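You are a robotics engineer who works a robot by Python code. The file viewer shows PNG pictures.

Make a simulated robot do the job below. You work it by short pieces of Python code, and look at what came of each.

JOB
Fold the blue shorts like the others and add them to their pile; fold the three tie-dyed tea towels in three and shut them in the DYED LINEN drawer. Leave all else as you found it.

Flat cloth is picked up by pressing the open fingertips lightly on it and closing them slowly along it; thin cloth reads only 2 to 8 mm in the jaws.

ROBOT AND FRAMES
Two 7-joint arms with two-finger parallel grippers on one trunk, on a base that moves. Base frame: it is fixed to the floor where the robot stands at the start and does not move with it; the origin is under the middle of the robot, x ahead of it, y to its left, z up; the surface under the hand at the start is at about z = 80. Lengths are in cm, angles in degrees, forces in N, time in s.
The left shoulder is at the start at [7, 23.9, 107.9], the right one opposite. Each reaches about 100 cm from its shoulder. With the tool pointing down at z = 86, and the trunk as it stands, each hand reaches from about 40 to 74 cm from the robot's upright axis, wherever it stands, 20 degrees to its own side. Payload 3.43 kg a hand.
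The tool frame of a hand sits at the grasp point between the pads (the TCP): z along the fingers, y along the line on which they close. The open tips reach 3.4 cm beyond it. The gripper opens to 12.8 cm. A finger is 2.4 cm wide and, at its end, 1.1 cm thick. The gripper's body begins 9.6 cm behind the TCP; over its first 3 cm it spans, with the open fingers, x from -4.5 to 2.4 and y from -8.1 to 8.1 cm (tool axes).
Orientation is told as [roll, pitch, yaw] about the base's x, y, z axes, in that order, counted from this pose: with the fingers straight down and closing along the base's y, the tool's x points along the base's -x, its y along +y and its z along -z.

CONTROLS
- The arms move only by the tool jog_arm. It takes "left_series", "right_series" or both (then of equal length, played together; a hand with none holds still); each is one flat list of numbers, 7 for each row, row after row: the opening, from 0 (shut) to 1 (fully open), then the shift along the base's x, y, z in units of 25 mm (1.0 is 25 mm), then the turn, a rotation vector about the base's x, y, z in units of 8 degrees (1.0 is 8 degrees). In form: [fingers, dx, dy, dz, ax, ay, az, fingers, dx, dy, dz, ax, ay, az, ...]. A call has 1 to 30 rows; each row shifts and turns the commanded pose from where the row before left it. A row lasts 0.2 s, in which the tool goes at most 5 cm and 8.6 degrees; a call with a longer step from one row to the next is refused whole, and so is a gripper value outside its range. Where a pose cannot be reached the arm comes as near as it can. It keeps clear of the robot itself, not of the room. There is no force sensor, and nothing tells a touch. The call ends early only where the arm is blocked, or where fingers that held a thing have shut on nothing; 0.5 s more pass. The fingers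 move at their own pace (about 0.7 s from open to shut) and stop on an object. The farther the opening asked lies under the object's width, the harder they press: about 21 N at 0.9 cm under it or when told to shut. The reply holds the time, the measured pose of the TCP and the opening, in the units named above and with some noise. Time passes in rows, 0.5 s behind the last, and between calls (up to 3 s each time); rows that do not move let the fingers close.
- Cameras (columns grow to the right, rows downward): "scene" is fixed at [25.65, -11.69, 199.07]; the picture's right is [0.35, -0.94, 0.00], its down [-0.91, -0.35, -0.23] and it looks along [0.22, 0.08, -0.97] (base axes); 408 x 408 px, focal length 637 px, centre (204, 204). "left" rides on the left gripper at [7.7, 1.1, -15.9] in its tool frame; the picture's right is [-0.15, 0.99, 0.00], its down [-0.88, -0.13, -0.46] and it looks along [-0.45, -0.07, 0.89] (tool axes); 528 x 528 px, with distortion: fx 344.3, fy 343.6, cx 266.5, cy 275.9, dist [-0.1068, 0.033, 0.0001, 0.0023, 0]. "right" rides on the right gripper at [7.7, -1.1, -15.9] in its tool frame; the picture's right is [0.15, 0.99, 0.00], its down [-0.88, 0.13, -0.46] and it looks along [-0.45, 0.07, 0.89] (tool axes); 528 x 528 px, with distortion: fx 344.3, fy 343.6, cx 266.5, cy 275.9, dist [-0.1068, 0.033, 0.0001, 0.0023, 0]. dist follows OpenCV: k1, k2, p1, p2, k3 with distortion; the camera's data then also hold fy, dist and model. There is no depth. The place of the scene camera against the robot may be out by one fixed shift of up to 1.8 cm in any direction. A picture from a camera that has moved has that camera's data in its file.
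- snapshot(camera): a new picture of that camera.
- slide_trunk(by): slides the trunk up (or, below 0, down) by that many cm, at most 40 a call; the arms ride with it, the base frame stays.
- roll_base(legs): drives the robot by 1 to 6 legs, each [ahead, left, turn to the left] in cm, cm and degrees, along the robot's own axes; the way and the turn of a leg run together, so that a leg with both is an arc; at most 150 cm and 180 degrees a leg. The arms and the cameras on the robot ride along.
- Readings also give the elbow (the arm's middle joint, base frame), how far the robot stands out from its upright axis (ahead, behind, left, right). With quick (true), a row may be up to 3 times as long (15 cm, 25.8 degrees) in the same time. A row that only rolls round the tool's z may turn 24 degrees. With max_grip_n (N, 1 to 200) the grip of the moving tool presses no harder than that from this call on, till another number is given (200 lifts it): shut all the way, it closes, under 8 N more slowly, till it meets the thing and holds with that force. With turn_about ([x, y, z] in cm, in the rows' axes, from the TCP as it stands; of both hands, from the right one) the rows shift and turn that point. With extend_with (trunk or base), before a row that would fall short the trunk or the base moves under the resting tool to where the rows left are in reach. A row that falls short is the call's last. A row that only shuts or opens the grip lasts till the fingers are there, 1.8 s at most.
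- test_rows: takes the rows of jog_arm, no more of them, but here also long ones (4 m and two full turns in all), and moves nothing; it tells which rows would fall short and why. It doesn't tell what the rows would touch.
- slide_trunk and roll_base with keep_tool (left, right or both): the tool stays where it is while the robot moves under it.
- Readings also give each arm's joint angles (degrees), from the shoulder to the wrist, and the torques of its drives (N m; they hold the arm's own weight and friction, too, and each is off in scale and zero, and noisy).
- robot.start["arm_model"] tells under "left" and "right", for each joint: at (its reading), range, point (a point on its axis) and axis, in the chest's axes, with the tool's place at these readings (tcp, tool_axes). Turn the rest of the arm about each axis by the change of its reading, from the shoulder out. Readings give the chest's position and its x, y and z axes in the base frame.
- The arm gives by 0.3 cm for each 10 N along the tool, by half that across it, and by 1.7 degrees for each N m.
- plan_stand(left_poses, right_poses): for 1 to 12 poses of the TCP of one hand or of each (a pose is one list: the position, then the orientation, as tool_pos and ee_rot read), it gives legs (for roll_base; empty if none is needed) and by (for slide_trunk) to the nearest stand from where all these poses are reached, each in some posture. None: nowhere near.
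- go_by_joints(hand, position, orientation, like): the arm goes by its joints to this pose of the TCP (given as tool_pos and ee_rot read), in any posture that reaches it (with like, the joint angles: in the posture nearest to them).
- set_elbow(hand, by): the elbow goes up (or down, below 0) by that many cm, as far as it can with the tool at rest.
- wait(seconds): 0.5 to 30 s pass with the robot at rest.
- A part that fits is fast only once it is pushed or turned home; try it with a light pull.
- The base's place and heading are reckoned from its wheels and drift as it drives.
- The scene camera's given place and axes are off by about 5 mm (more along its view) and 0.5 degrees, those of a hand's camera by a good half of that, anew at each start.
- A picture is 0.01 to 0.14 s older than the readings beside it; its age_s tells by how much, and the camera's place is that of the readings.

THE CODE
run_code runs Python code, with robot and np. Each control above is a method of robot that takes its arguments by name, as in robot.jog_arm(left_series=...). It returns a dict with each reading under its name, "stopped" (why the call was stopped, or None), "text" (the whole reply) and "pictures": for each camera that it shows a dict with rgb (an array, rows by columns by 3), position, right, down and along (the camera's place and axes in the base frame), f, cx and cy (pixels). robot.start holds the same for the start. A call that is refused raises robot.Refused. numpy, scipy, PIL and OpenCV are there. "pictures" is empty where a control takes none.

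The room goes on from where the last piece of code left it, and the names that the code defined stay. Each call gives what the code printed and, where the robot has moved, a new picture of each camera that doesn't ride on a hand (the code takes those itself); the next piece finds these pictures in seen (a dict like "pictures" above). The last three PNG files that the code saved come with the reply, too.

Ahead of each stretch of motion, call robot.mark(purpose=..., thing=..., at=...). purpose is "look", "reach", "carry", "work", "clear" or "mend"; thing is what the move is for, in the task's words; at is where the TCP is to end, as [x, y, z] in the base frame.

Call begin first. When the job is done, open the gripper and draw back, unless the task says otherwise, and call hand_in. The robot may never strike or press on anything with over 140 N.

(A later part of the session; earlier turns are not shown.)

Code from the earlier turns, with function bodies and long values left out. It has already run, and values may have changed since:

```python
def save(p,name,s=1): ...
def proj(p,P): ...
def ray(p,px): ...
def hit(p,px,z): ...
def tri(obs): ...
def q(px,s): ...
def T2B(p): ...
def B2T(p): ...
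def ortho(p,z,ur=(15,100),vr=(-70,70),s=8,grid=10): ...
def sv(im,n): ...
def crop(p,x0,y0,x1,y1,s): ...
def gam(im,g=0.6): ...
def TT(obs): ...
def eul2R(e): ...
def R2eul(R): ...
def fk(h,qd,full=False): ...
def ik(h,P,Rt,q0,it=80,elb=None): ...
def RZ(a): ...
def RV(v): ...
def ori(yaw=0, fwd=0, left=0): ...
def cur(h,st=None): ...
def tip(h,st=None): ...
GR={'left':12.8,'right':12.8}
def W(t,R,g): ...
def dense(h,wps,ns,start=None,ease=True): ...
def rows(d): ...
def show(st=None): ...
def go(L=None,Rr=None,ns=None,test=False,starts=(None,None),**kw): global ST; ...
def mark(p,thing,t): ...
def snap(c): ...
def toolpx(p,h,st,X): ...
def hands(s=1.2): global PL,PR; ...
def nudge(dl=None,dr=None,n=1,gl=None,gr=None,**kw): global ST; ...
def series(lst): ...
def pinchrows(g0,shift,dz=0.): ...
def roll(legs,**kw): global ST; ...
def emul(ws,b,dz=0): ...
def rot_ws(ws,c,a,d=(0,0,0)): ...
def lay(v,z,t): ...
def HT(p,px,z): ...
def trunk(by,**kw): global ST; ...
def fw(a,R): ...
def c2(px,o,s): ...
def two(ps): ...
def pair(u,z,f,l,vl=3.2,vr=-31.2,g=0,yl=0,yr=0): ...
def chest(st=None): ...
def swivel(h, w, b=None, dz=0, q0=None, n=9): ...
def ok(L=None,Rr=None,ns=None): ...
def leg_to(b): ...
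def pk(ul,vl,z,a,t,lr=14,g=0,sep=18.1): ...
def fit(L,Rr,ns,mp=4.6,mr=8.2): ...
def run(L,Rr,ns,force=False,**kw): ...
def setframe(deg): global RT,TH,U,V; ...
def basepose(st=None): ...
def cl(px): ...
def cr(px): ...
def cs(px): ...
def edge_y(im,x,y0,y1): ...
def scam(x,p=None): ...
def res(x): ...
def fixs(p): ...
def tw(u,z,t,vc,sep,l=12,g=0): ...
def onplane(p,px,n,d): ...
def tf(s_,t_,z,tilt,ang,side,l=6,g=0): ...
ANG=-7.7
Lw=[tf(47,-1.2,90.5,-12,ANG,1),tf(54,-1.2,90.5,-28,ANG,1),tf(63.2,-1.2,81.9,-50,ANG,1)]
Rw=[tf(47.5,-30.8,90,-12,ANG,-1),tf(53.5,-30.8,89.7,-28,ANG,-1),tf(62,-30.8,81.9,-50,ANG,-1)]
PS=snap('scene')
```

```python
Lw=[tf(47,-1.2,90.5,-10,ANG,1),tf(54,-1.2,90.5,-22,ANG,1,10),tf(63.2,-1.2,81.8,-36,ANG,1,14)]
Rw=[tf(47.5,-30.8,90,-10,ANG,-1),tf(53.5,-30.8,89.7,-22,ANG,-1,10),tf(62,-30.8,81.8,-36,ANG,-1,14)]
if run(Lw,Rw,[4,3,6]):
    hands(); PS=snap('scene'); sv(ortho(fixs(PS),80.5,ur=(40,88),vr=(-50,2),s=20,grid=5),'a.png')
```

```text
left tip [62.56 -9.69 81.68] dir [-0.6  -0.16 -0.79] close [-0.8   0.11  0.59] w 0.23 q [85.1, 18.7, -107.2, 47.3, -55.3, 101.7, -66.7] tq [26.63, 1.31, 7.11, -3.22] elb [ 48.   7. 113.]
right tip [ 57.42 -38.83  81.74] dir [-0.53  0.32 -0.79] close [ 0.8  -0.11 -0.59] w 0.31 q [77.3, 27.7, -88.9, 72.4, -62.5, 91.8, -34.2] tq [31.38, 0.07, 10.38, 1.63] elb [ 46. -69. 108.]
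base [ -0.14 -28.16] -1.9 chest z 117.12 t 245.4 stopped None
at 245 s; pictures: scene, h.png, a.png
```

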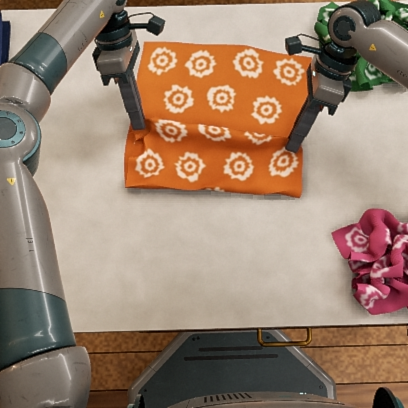

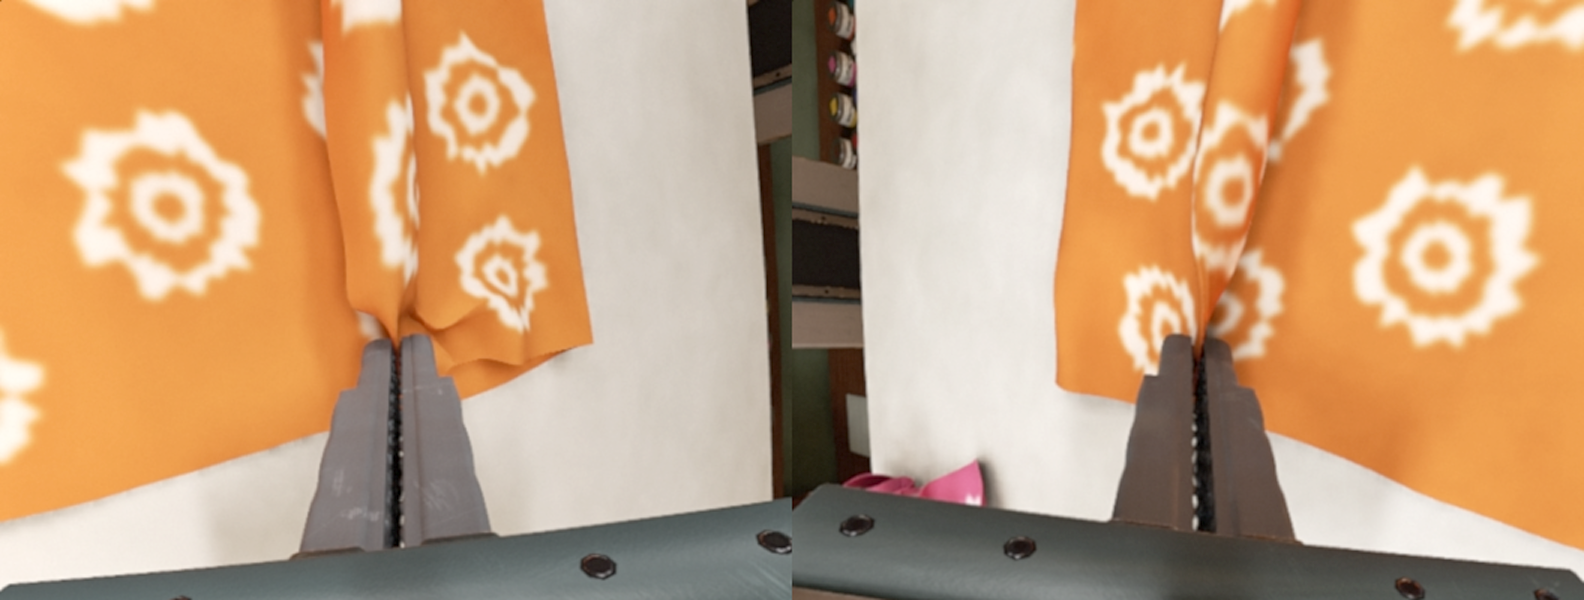

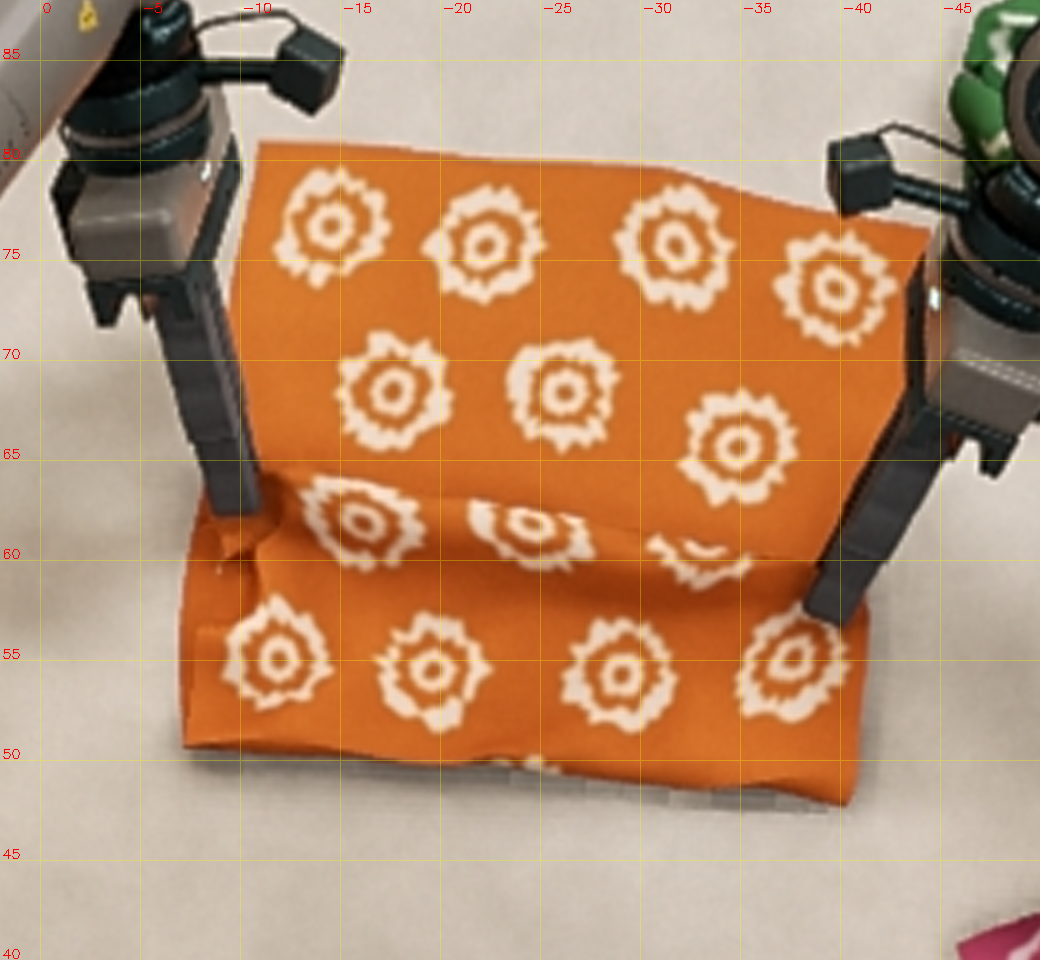

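```python
mark('clear','orange tie-dyed tea towel',[72,-10,88])
Lw=[tf(63.2,-.4,81.5,-36,ANG,1,14),tf(63.3,-.3,82.1,-36,ANG,1,14,2.6),tf(66.3,.6,85,-32,ANG,1,14,3),tf(74,-1,88,-10,ANG,1,10,4.2)]
Rw=[tf(61.2,-30.2,81.5,-36,ANG,-1,14),tf(61.3,-30.3,82.1,-36,ANG,-1,14,2.6),tf(64.6,-31.2,85,-32,ANG,-1,14,3),tf(74,-32,88,-10,ANG,-1,10,4.2)]
if run(Lw,Rw,[2,3,3,4]):
    hands(); PS=snap('scene'); sv(ortho(fixs(PS),80.5,ur=(40,88),vr=(-50,2),s=20,grid=5),'a.png')
```

```text
left tip [ 73.09 -10.79  88.06] dir [-0.2  -0.15 -0.97] close [-0.97  0.14  0.18] w 4.23 q [94.5, 20.4, -106.9, 54.1, -64.2, 85.4, -67.2] tq [27.1, 0.81, 7.93, -2.79] elb [ 48.   8. 120.]
right tip [ 68.91 -41.67  88.01] dir [-0.15  0.19 -0.97] close [ 0.98 -0.13 -0.18] w 4.18 q [88.1, 27.6, -91.1, 73.2, -77.2, 85.4, -36.2] tq [32.99, -0.41, 10.28, 0.29] elb [ 47. -69. 116.]
base [ -0.14 -28.16] -1.9 chest z 117.36 t 249.6 stopped None
at 250 s; pictures: scene, h.png, a.png
```

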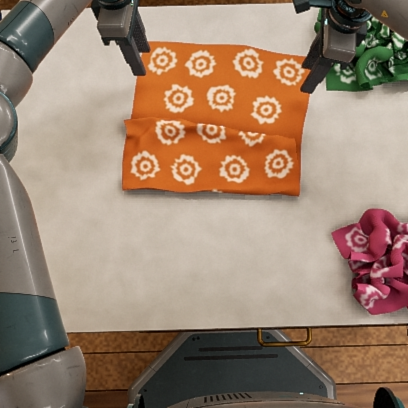

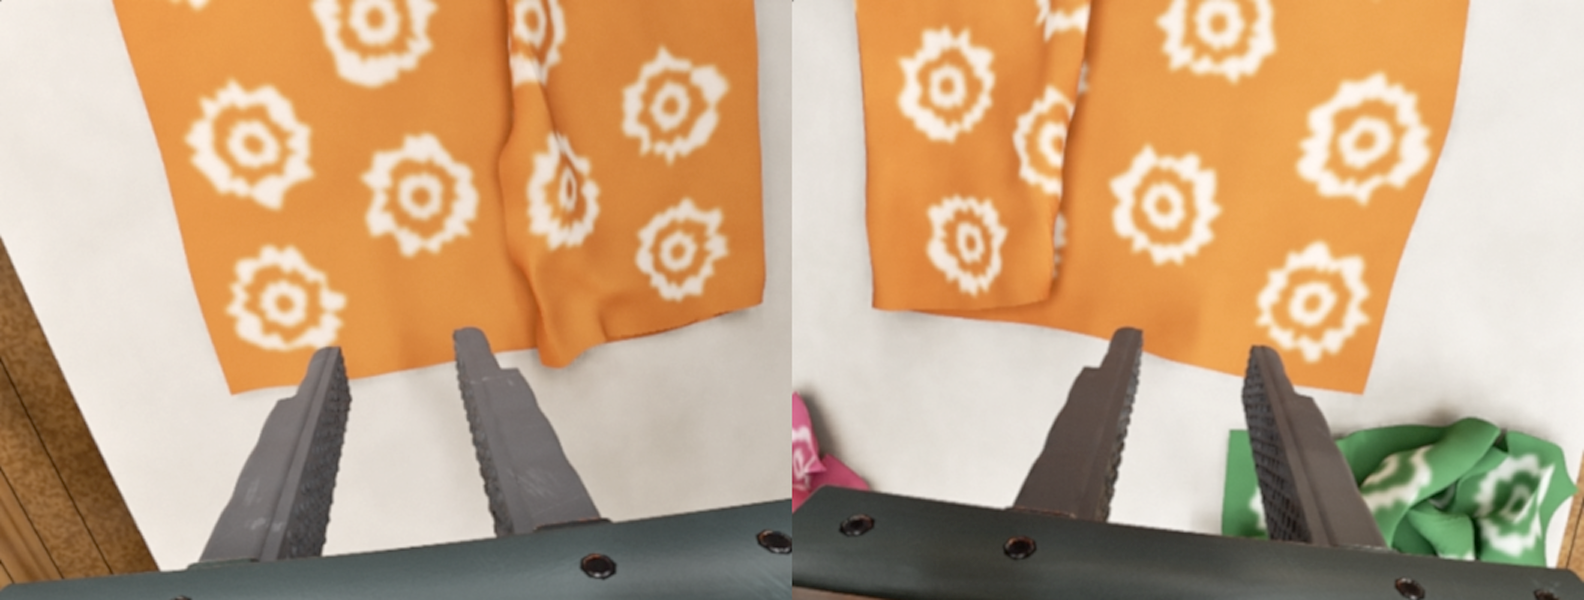

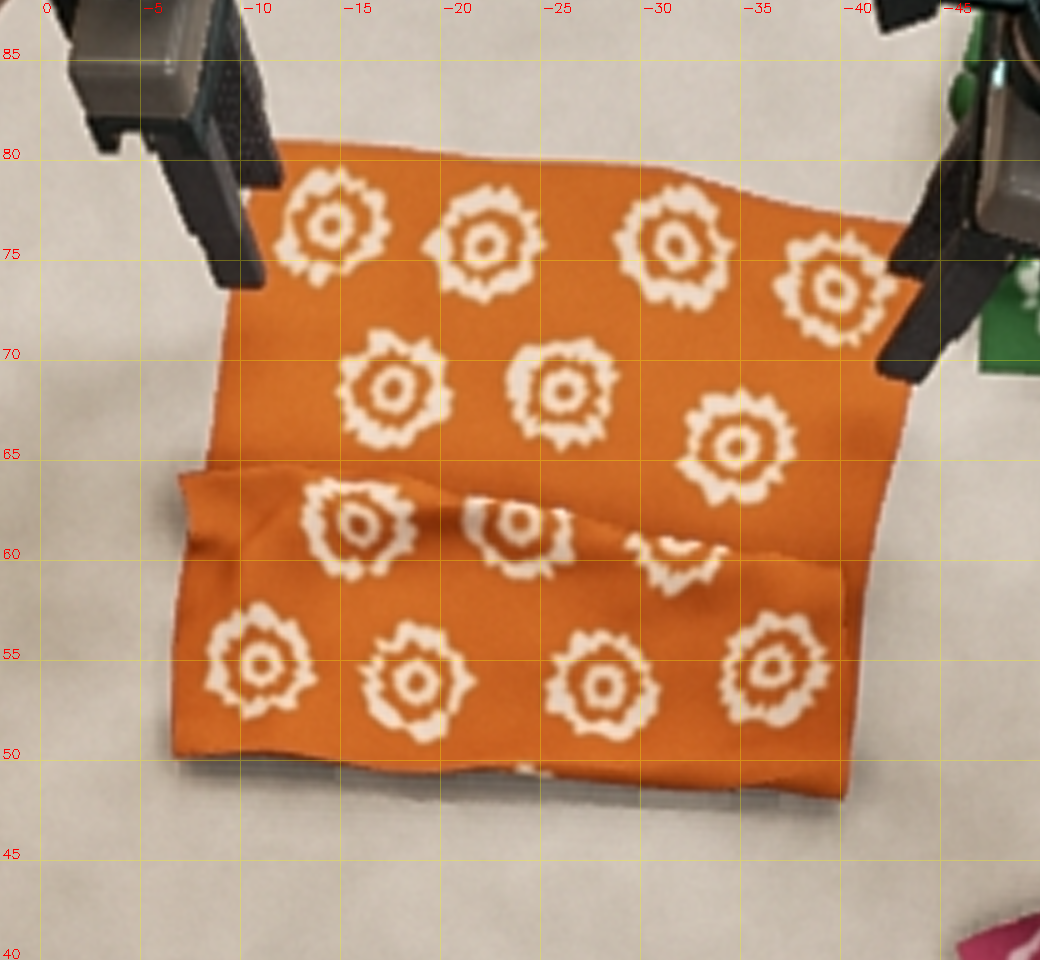

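```python
cL=HT(PL,q((231,394),1.5),80.2); cR=HT(PR,q((1364-792,394),1.5),80.2); print(cL,cR)
print(HT(PL,q((762,302),1.5),80.8),HT(PR,q((873-792,306),1.5),80.8))
def cp(p,ang,side,tilt=0,l=0,g=0): return W(p,RZ(ang)@fw(tilt,ori(90*side,0,-l*side)),g)
gL=[cp([79.9,-12.6,82],-3,1,-1,0,3.8),cp([79.9,-12.6,79.9],-3,1,-1,0,3.8)]
gR=[cp([75.9,-42.5,82],-10,-1,-1,0,3.8),cp([75.9,-42.5,79.9],-10,-1,-1,0,3.8)]
fL=[cp([77.5,-12.4,82],-3,1,3,2),cp([67,-10.8,91.5],-4,1,18,6),cp([53.3,-8.9,82.2],-4,1,40,10),cp([53.2,-8.9,82.9],-4,1,40,10,2.6),cp([50,-7.8,86],-4,1,36,10,3)]
fR=[cp([73.6,-42.2,82],-9,-1,3,2),cp([63.7,-40.6,90.8],-7,-1,18,6),cp([51.2,-38.7,82.2],-4,-1,40,10),cp([51.1,-38.7,82.9],-4,-1,40,10,2.6),cp([47.8,-39.3,86],-4,-1,36,10,3)]
print(ok(gL+fL,gR+fR,[4,2,2,6,7,3,3])[1])
```

```text
[ 81.5 -10.5  80.2] [ 77.2 -44.1  80.2]
[49.6 -6.3 80.8] [ 48.1 -39.8  80.8]
left_series 27 max step 3.36 3.56
right_series 27 max step 3.12 3.39
left hand would fall short: row 27 (row 27: joint 4 at its end (1 is at the shoulder); short by 2.2 cm and 1.0 degrees; the last pose is in reach with the trunk moved by 5.0 cm; with extend_with the robot looks for a place from which the rows are in reach)
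right hand would fall short: row 26, 27 (row 26: joint 4 at its end (1 is at the shoulder); short by 1.8 cm and 1.0 degrees; the last pose is in reach with the trunk moved by 10.0 cm; with extend_with the robot looks for a place from which the rows are in reach)
at 250 s; pictures: scene
```

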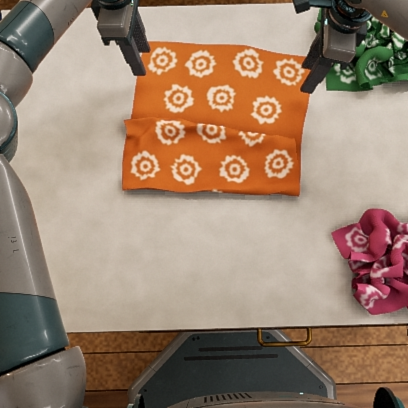

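```python
mark('reach','orange tie-dyed tea towel',[80.4,-12.3,80])
gL=[cp([80.3,-12.3,82],-3,1,-1,0,3.9),cp([80.3,-12.3,79.9],-3,1,-1,0,3.9)]
gR=[cp([76.4,-42.2,82],-10,-1,-1,0,3.9),cp([76.4,-42.2,79.9],-10,-1,-1,0,3.9)]
if run(gL,gR,[4,2]):
    mark('work','orange tie-dyed tea towel',[53,-8.7,82])
    ST=robot.jog_arm(left_series=series(pinchrows(3.9,[-1.5,.1,0])),right_series=series(pinchrows(3.9,[-1.5,.25,0]))); GR.update(left=0,right=0); show(); hands()
```

```text
left tip [ 80.36 -12.33  80.13] dir [-0.02  0.   -1.  ] close [-1.    0.05  0.02] w 3.94 q [88.2, 8.5, -111.2, 36.9, -73.4, 76.5, -66.7] tq [24.63, -0.44, 5.54, -3.25] elb [ 49.  -1. 115.]
right tip [ 76.4  -42.14  80.08] dir [-0.02  0.   -1.  ] close [ 0.98 -0.18 -0.02] w 3.87 q [84.9, 16.7, -97.3, 56.1, -88.6, 80.5, -39.8] tq [31.13, -2.09, 8.34, 0.43] elb [ 49. -61. 113.]
base [ -0.15 -28.16] -1.8 chest z 117.38 t 251.4 stopped None
left tip [ 78.92 -12.33  80.16] dir [-0.01  0.01 -1.  ] close [-1.    0.05  0.01] w 0.25 q [89.6, 11.8, -111.9, 45.6, -74.6, 74.7, -61.7] tq [22.79, 0.95, 5.1, -2.37] elb [ 49.   2. 116.]
right tip [ 74.92 -41.9   80.11] dir [-0.02  0.   -1.  ] close [ 0.98 -0.17 -0.02] w 0.25 q [85.1, 18.4, -97.5, 61.2, -89.1, 80.3, -36.6] tq [31.6, -0.37, 7.78, -0.06] elb [ 49. -62. 113.]
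base [ -0.14 -28.16] -1.9 chest z 117.36 t 253.1 stopped None
at 254 s; pictures: scene, h.png
```

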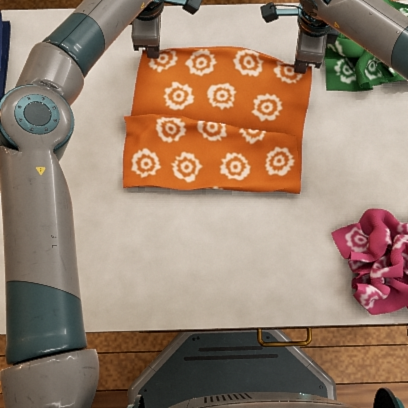

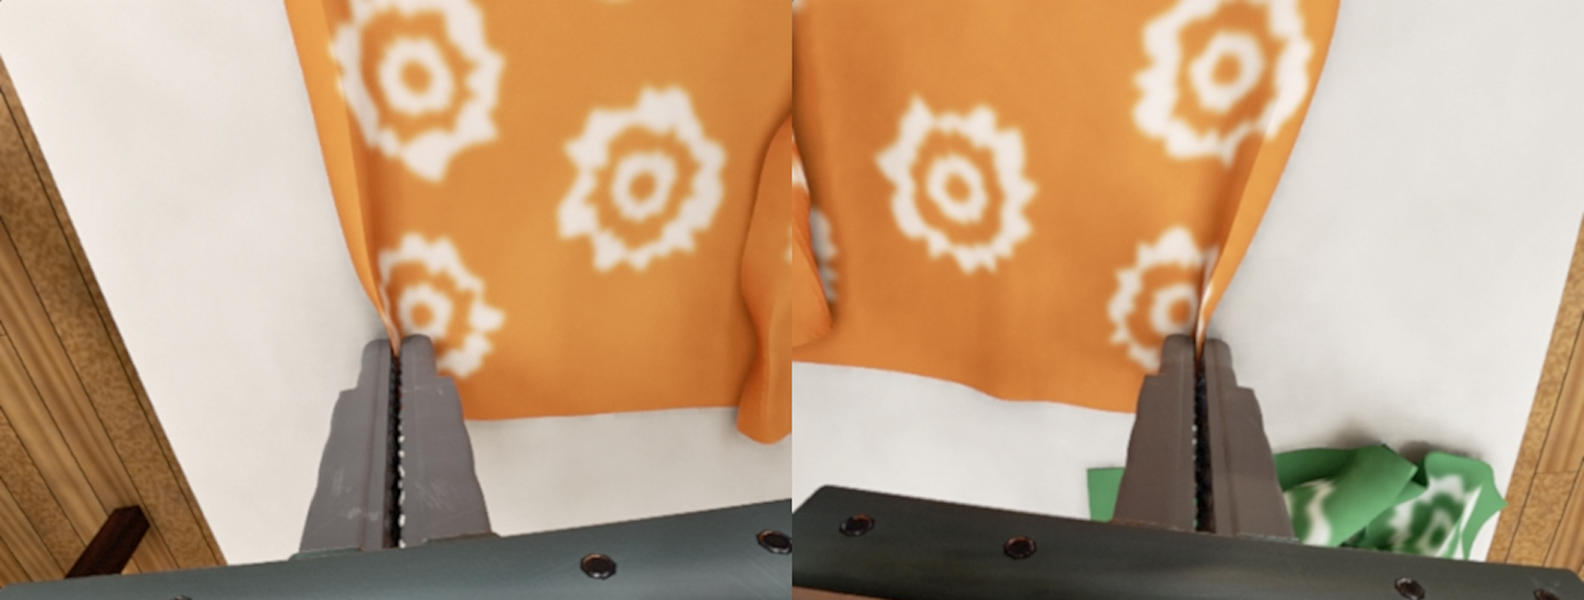

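```python
fL=[cp([77.9,-12.2,82],-3,1,3,2),cp([67.2,-10.6,91],-4,1,18,6),cp([53.9,-8.6,82.3],-4,1,38,10),cp([53.8,-8.6,83],-4,1,38,10,2.6),cp([50.6,-7.6,86.3],-4,1,26,10,3),cp([51,2,95],-4,1,10,14,5)]
fR=[cp([73.9,-41.8,82],-9,-1,3,2),cp([64,-40.3,90.4],-7,-1,18,6),cp([52,-38.3,82.3],-4,-1,38,10),cp([51.9,-38.3,83],-4,-1,38,10,2.6),cp([48.7,-39,86.3],-4,-1,26,10,3),cp([49,-45,95],-4,-1,10,14,5)]
if run(fL[:3],fR[:3],[2,6,7]):
    PS=snap('scene'); sv(ortho(fixs(PS),81,ur=(40,75),vr=(-50,2),s=20,grid=5),'b.png')
    mark('clear','orange tie-dyed tea towel',[51,2,95])
    run(fL[3:],fR[3:],[3,3,4])
    hands(); PS=snap('scene'); sv(ortho(fixs(PS),81,ur=(40,75),vr=(-50,2),s=20,grid=5),'a.png')
```

```text
left tip [53.8  -8.51 82.04] dir [ 0.59 -0.22 -0.78] close [-0.79  0.05 -0.61] w 0.25 q [87.6, 54.3, -117.4, 139.0, -154.9, 62.5, 7.5] tq [14.69, 0.58, 8.35, 1.26] elb [ 34.  29. 115.]
right tip [ 51.97 -38.3   82.1 ] dir [ 0.62  0.13 -0.78] close [ 0.79 -0.06  0.61] w 0.25 q [79.9, 34.8, -109.5, 140.8, -153.7, 88.1, 24.4] tq [23.55, 0.48, 8.89, 3.2] elb [ 43. -74. 110.]
base [ -0.15 -28.16] -1.9 chest z 117.36 t 259.6 stopped None
left tip [51.02  1.97 95.05] dir [ 0.15 -0.26 -0.95] close [-0.98  0.07 -0.18] w 4.97 q [115.7, 67.5, -114.9, 124.6, -81.0, 66.2, -41.9] tq [12.97, -6.29, 9.45, -1.97] elb [ 24.  34. 124.]
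right tip [ 49.02 -45.1   94.99] dir [ 0.18  0.23 -0.95] close [ 0.98 -0.07  0.17] w 4.97 q [100.0, 52.9, -95.1, 134.2, -92.8, 72.9, -4.1] tq [20.97, -3.67, 9.85, -1.02] elb [ 35. -84. 122.]
base [ -0.15 -28.16] -1.9 chest z 117.15 t 262.5 stopped None
at 263 s; pictures: scene, b.png, h.png, a.png
```

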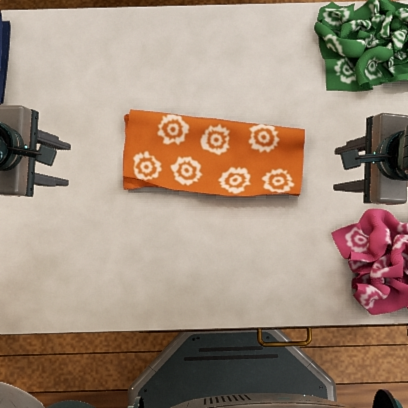

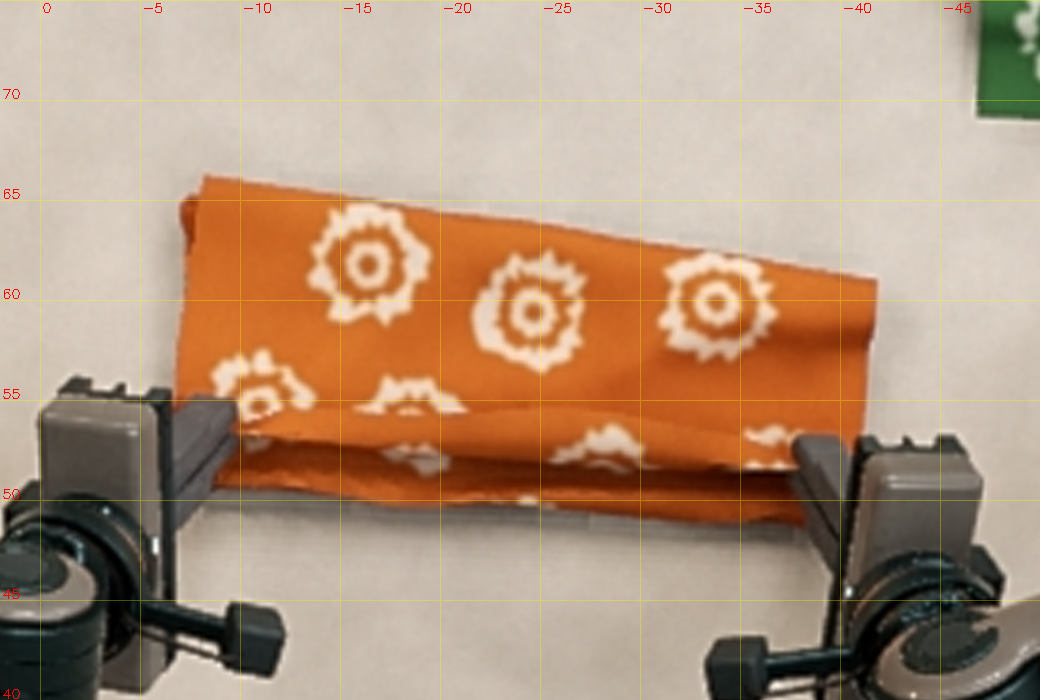

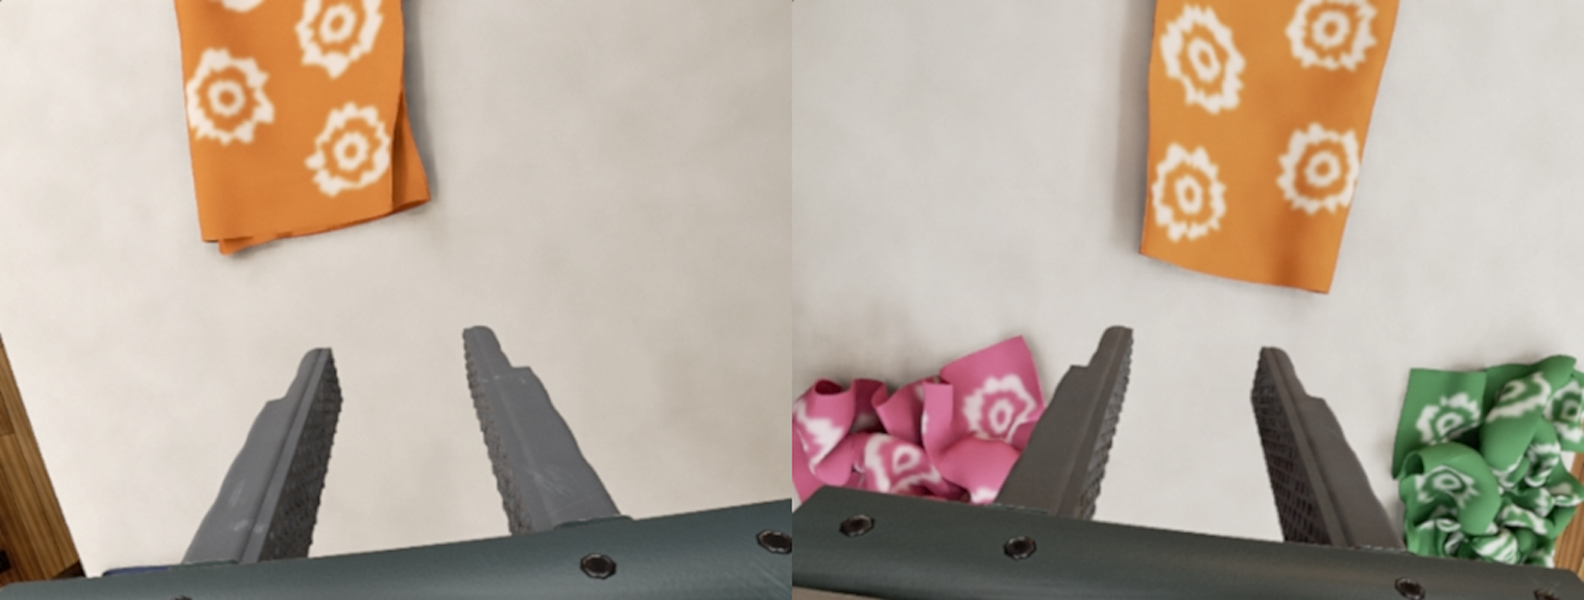

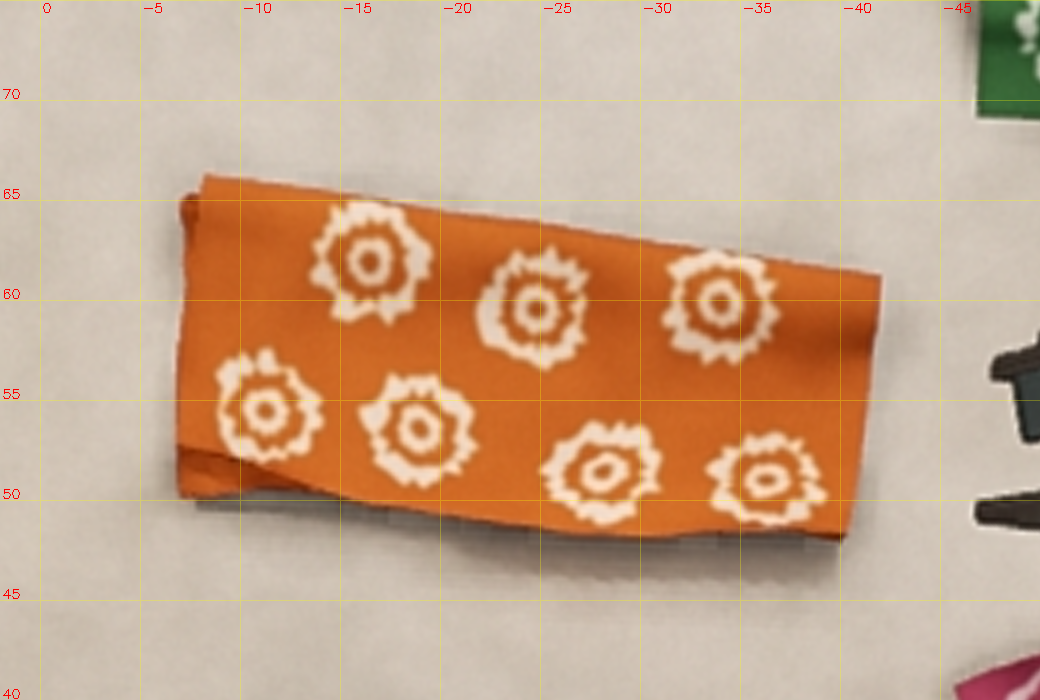

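```python
mark('reach','DYED LINEN drawer',[7,-35,80])
c=basepose(); roll([leg_to((-41,-28.2,0.4))])
hands()
```

```text
left tip [10.58  1.57 95.02] dir [ 0.15 -0.26 -0.95] close [-0.98  0.08 -0.18] w 4.97 q [115.7, 67.4, -114.9, 124.7, -81.1, 66.3, -41.7] tq [12.46, -6.33, 9.65, -2.15] elb [-16.  34. 124.]
right tip [  8.32 -45.45  94.96] dir [ 0.19  0.23 -0.95] close [ 0.98 -0.08  0.17] w 4.97 q [99.9, 52.8, -95.1, 134.2, -92.8, 72.9, -4.0] tq [20.61, -3.68, 9.91, -0.8] elb [ -6. -85. 122.]
base [-40.94 -28.26] -2.6 chest z 117.15 t 265.7 stopped None
at 266 s; pictures: scene, h.png
```

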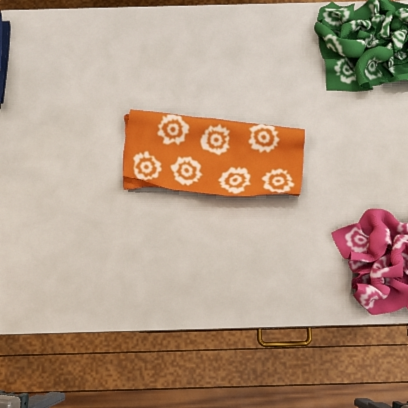

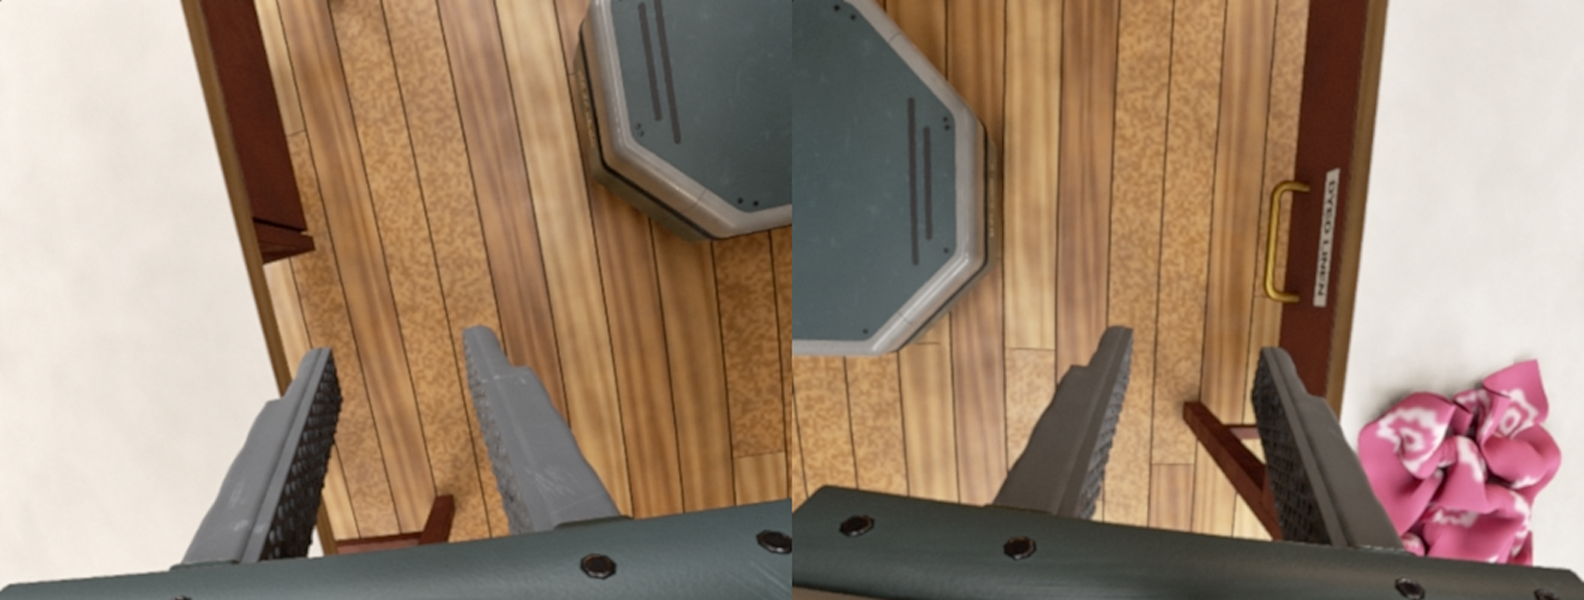

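```python
hands()
S=snap('scene')
sv(crop(S,0,0,408,408,2.5),'s.png')
show()
```

```text
left tip [10.58  1.57 95.02] dir [ 0.15 -0.26 -0.95] close [-0.98  0.08 -0.18] w 4.97 q [115.7, 67.4, -114.9, 124.7, -81.1, 66.3, -41.7] tq [12.46, -6.33, 9.65, -2.15] elb [-16.  34. 124.]
right tip [  8.32 -45.45  94.96] dir [ 0.19  0.23 -0.95] close [ 0.98 -0.08  0.17] w 4.97 q [99.9, 52.8, -95.1, 134.2, -92.8, 72.9, -4.0] tq [20.61, -3.68, 9.91, -0.8] elb [ -6. -85. 122.]
base [-40.94 -28.26] -2.6 chest z 117.15 t 265.7 stopped None
at 266 s; pictures: h.png, s.png
```

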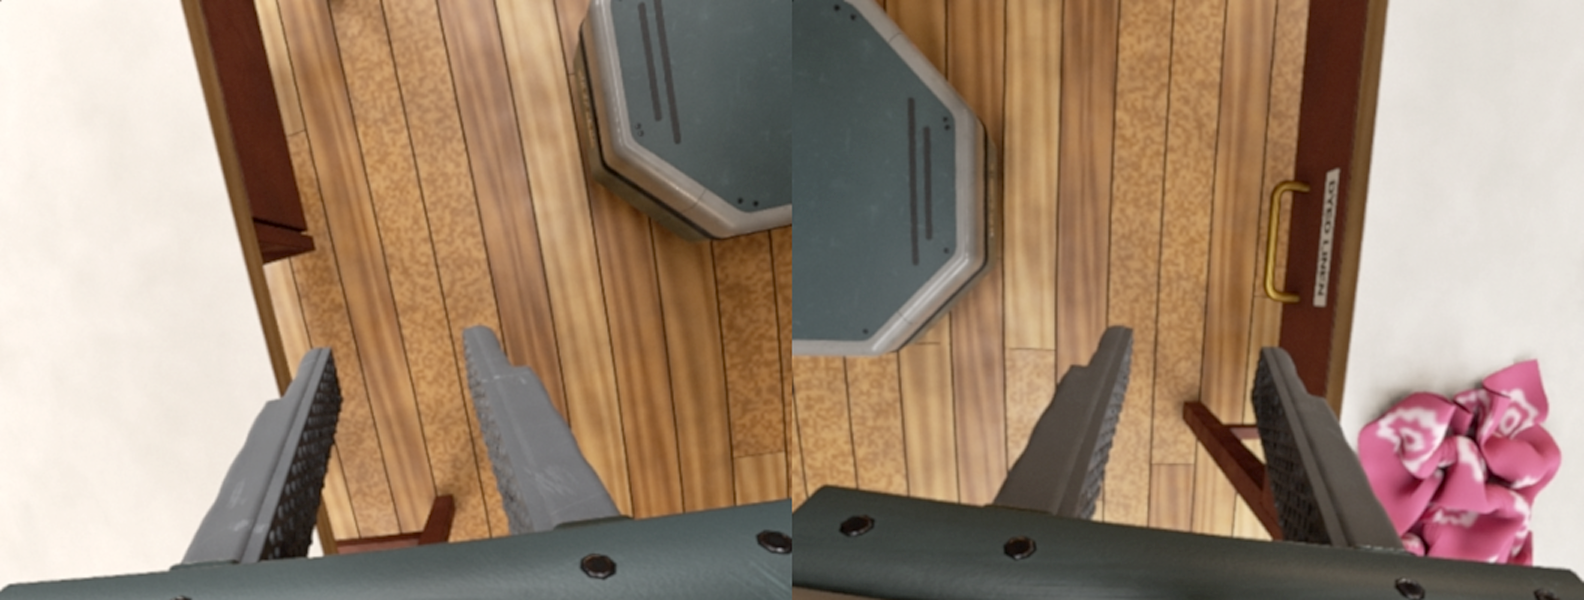

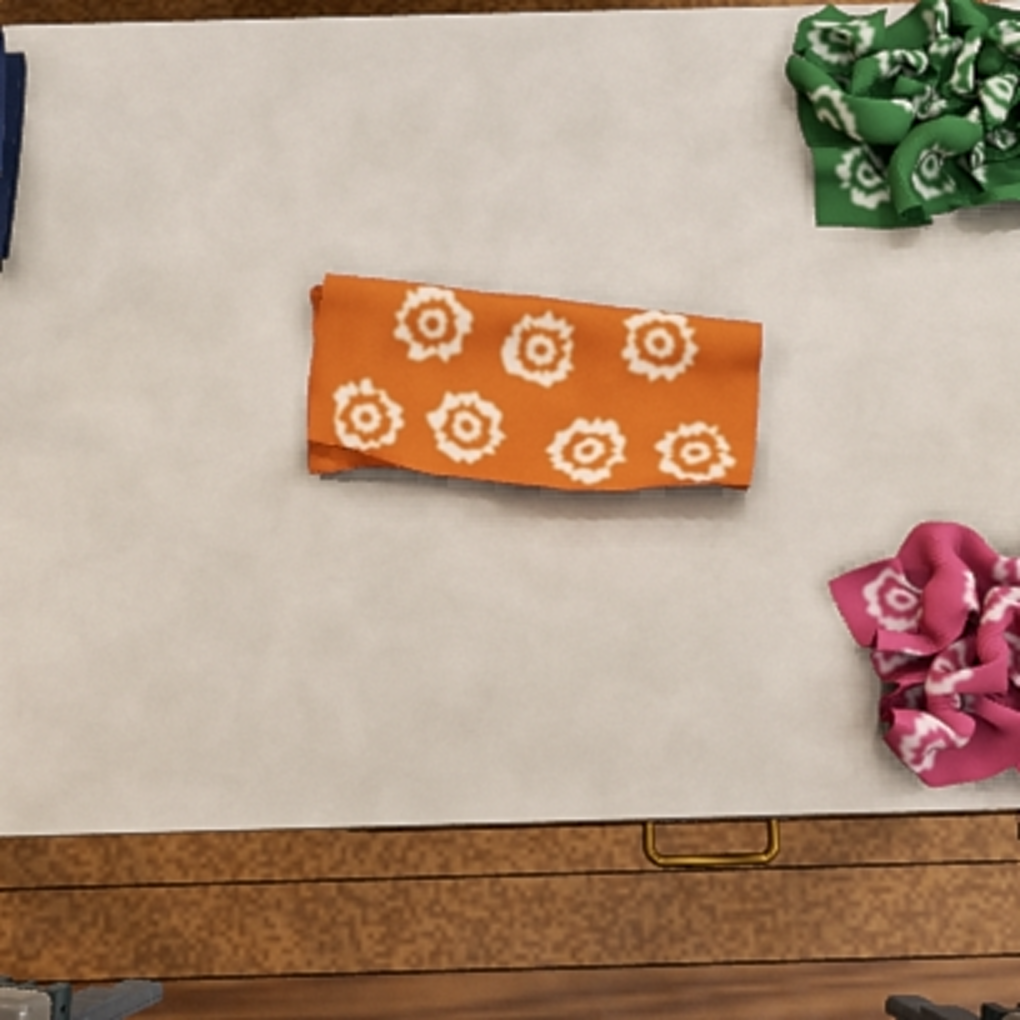

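```python
sv(gam(crop(PR,280,0,440,320,4),.6),'a.png')
sv(gam(crop(PL,100,0,260,320,4),.6),'b.png')
sv(gam(crop(S,240,310,408,370,7),.7),'c.png')
print(basepose())
```

```text
[-40.94429669 -28.26091062  -0.3       ]
at 266 s; pictures: a.png, b.png, c.png
```

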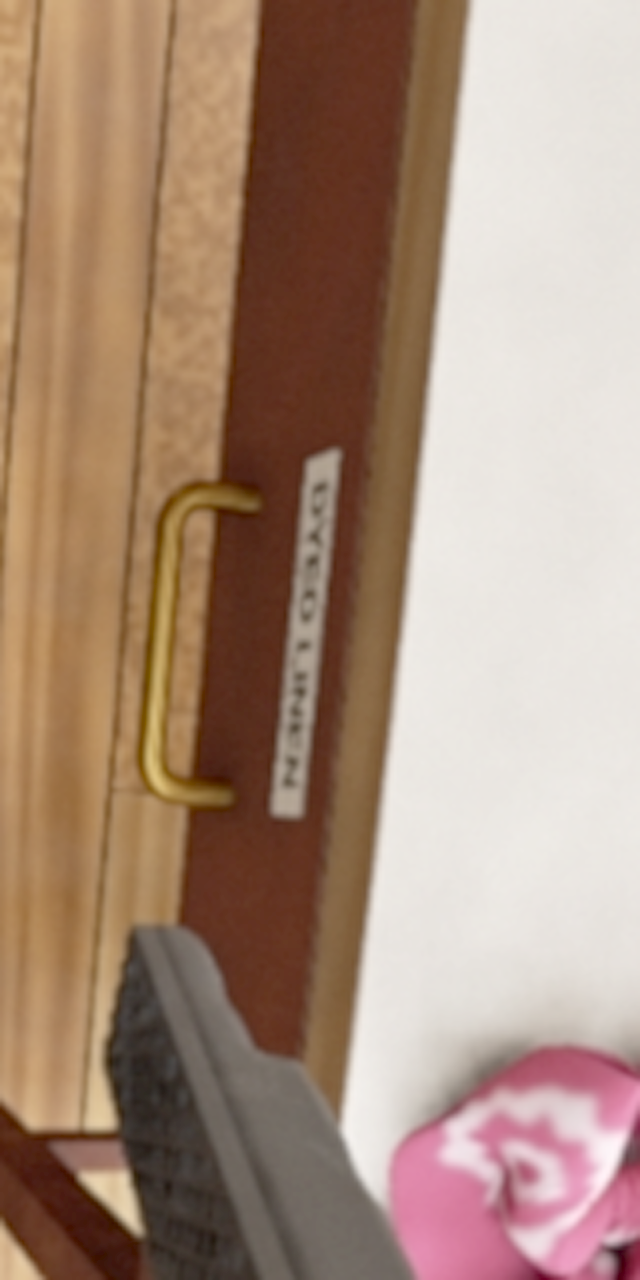

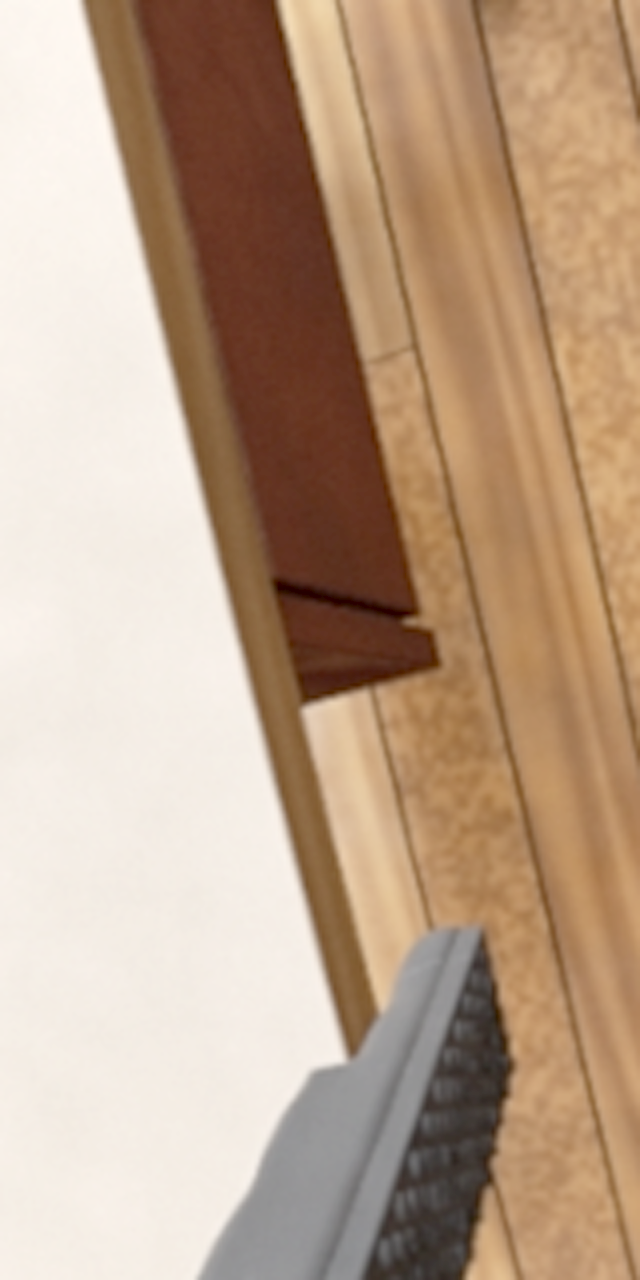

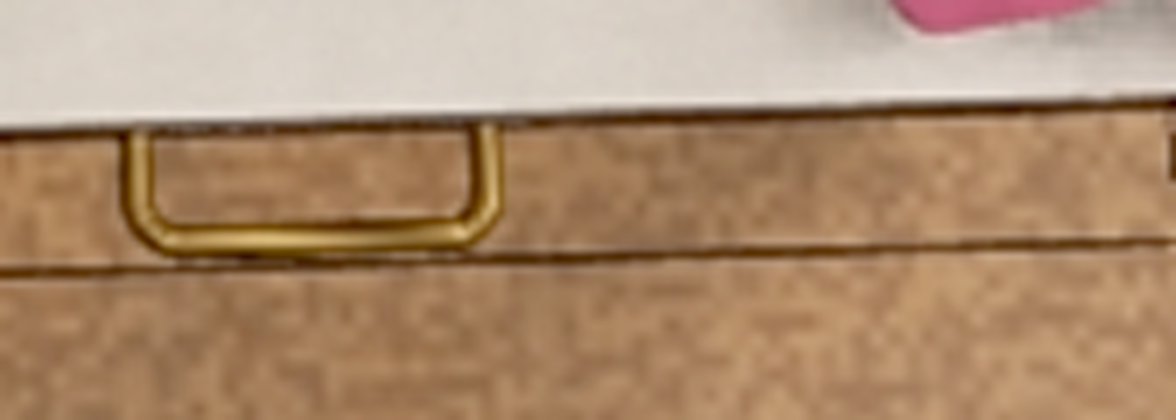

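```python
Sf=fixs(S)
a=lambda px:c2(px,(280,0),4); b=lambda px:c2(px,(100,0),4); c=lambda px:c2(px,(240,310),7)
print('bar L corner',TT([(PR,a((174,512))),(Sf,c((152,228)))]))
print('bar R corner',TT([(PR,a((158,778))),(Sf,c((478,222)))]))
print('bar mid',TT([(PR,a((160,645))),(Sf,c((315,237)))]))
print('table edge PR',[HT(PR,a(p),80.05) for p in[(470,2),(405,600),(343,1120)]])
print('table edge PL',[HT(PL,b(p),80.05) for p in[(84,2),(215,530),(348,1050)]])
print('table edge S',[HT(Sf,c(p),80.05) for p in[(2,128),(600,112),(1170,97)]])
def HU(p,px,u):
    o=B2T(p['position']); X=B2T(hit(p,px,0.)); d=X-o; return np.round(o+d*(u-o[0])/d[0],1)
for u in (24,24.5,25,26):
    print(u,'post L',HU(PR,a((258,503)),u),'post R',HU(PR,a((232,797)),u),'bottom',HU(PR,a((225,400)),u),HU(PR,a((183,900)),u),'top',HU(PR,a((377,400)),u),'label',HU(PR,a((342,450)),u),HU(PR,a((270,817)),u),'PL bottom corner',HU(PL,b((416,612)),u),HU(PL,b((272,580)),u),HU(PL,b((440,665)),u))
print(B2T(PR['position']),B2T(PL['position']))
```

```text
bar L corner (array([ 21.25, -32.93,  67.72]), array([0.01, 0.01]))
bar R corner (array([ 21.13, -42.04,  68.79]), array([0.03, 0.03]))
bar mid (array([ 20.87, -37.49,  68.47]), array([0.03, 0.03]))
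table edge PR [array([ 23.5, -22. ,  80. ]), array([ 23.5, -36.9,  80. ]), array([ 23.6, -51.4,  80. ])]
table edge PL [array([ 23.6, -24.9,  80. ]), array([ 23.6, -11.1,  80. ]), array([23.7,  3.4, 80. ])]
table edge S [array([ 23.7, -28.1,  80. ]), array([ 23.7, -43.6,  80. ]), array([ 23.7, -58.5,  80. ])]
24 post L [ 24.  -32.5  68.5] post R [ 24.  -42.5  68.7] bottom [ 24.  -28.2  64.6] [ 24.  -46.5  65. ] top [ 24.  -30.8  76.3] label [ 24.  -31.9  74.4] [ 24. -43.  72.] PL bottom corner [ 24.  -10.3  65.4] [ 24.  -10.2  76.6] [24.  -8.4 64.3]
24.5 post L [ 24.5 -32.2  67.3] post R [ 24.5 -42.5  67.5] bottom [ 24.5 -27.8  63.4] [ 24.5 -46.6  63.7] top [ 24.5 -30.5  75.4] label [ 24.5 -31.6  73.4] [ 24.5 -43.1  70.9] PL bottom corner [ 24.5 -10.6  64.1] [ 24.5 -10.5  75.5] [24.5 -8.6 62.9]
25 post L [ 25.  -32.   66.2] post R [ 25.  -42.5  66.4] bottom [ 25.  -27.5  62.1] [ 25.  -46.7  62.5] top [ 25.  -30.3  74.4] label [ 25.  -31.3  72.4] [ 25.  -43.1  69.8] PL bottom corner [ 25.  -10.8  62.7] [ 25.  -10.7  74.5] [25.  -8.8 61.5]
26 post L [ 26.  -31.5  63.8] post R [ 26.  -42.5  64.1] bottom [ 26.  -26.8  59.6] [ 26. -47.  60.] top [ 26.  -29.7  72.5] label [ 26.  -30.8  70.4] [ 26.  -43.1  67.7] PL bottom corner [ 26.  -11.3  60. ] [ 26.  -11.3  72.4] [26.  -9.2 58.7]
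[  3.88460699 -42.29792936 115.08      ] [  5.57063728  -0.74033798 115.05      ]
at 266 s; pictures: none, as the robot has not moved
```

```python
print(ST['text'][-1500:])
PR0=PR
Rh=fw(36,ori(-90)); dh=Rh[:,2]; yh=Rh[:,1]; print(dh,yh)
bar=np.array([20.9,-37.5,68.5])
pre=W(bar-6*dh-.75*yh,Rh,3.5); gr=W(bar+1.4*dh-.75*yh,Rh,3.5)
for d in (22,28,34):
    print(d,ok(None,[pre,gr,W(bar+1.4*dh-[d,0,0],Rh,0)],[10,4,12])[1][:400])
```

```text
clock: 265.7
left_tool_pos: [8.63, 5.73, 98.26]
left_ee_rot: [-10.5, 14.0, 102.6]
left_gripper_width: 4.97
left_joint angles: [115.7, 67.4, -114.9, 124.7, -81.1, 66.3, -41.7]
left_joint torques: [12.46, -6.33, 9.65, -2.15, -0.15, 0.16, 0.03]
left_elbow: [-26.5, 26.5, 124.3]
right_tool_pos: [22.97, -40.86, 98.21]
right_ee_rot: [10.2, 14.0, -72.3]
right_gripper_width: 4.97
right_joint angles: [99.9, 52.8, -95.1, 134.2, -92.8, 72.9, -4.0]
right_joint torques: [20.61, -3.68, 9.91, -0.8, 0.02, -0.19, 0.15]
right_elbow: [23.5, -81.4, 121.8]
trunk travel left (down, up): [-65.2, 28.8]
robot x, y, heading: [-28.88, -40.51, 19.6]
stands out: [56.0, 30.0, 70.0, 63.0]
chest position: [-28.28, -40.37, 117.15]
chest axes: [[0.9401, 0.3409, -0.0036], [-0.3409, 0.9401, -0.0004], [0.0033, 0.0016, 1.0]]
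[ 0.58778525  0.         -0.80901699] [8.09016994e-01 2.22044605e-16 5.87785252e-01]
22 right_series 26 max step 3.73 2.91
every row is in reach

28 right_series 26 max step 4.58 2.91
every row is in reach

34 right_series 26 max step 5.44 2.91
right hand would fall short: row 26 (row 26: joint 3, 4, 5, 6 at its end (1 is at the shoulder); short by 1.9 cm and 0.0 degrees; another posture of the arm reaches the last pose; with extend_with the robot looks for a place from which the rows are in reach)
at 266 s; pictures: scene
```

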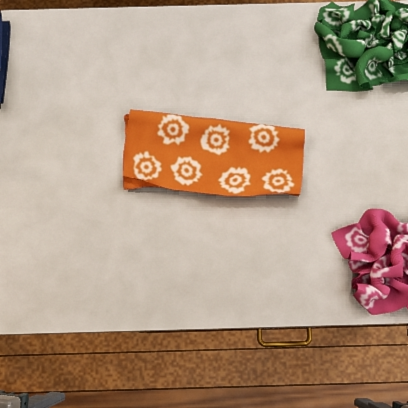

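```python
mark('reach','DYED LINEN drawer handle',gr[0])
run(None,[pre],[9])
PR=snap('right'); sv(gam(crop(PR,100,60,440,400,3),.65),'a.png')
for P in [bar,bar+[0,4.5,0],bar-[0,4.5,0],[24,-32.5,68.6],[24,-42.5,68.6]]:
    px,_=proj(PR,T2B(np.array(P,float))); print(P,np.round((px-[100,60]+.5)*3-.5))
```

```text
left tip [10.53  1.62 95.02] dir [ 0.15 -0.26 -0.95] close [-0.98  0.08 -0.18] w 4.97 q [115.8, 67.5, -114.9, 124.8, -81.1, 66.4, -41.6] tq [12.85, -6.21, 9.77, -2.22] elb [-16.  34. 124.]
right tip [ 16.65 -37.48  72.89] dir [ 0.59 -0.   -0.81] close [0.81 0.   0.59] w 3.65 q [75.0, 27.5, -112.2, 122.4, -153.7, 83.7, 18.9] tq [23.62, -1.15, 9.5, 3.73] elb [  4. -69. 106.]
base [-40.94 -28.26] -2.6 chest z 117.1 t 268.1 stopped None
[ 20.9 -37.5  68.5] [532. 474.]
[ 20.9 -33.   68.5] [563. 295.]
[ 20.9 -42.   68.5] [506. 631.]
[24, -32.5, 68.6] [662. 281.]
[24, -42.5, 68.6] [590. 631.]
at 268 s; pictures: scene, a.png
```

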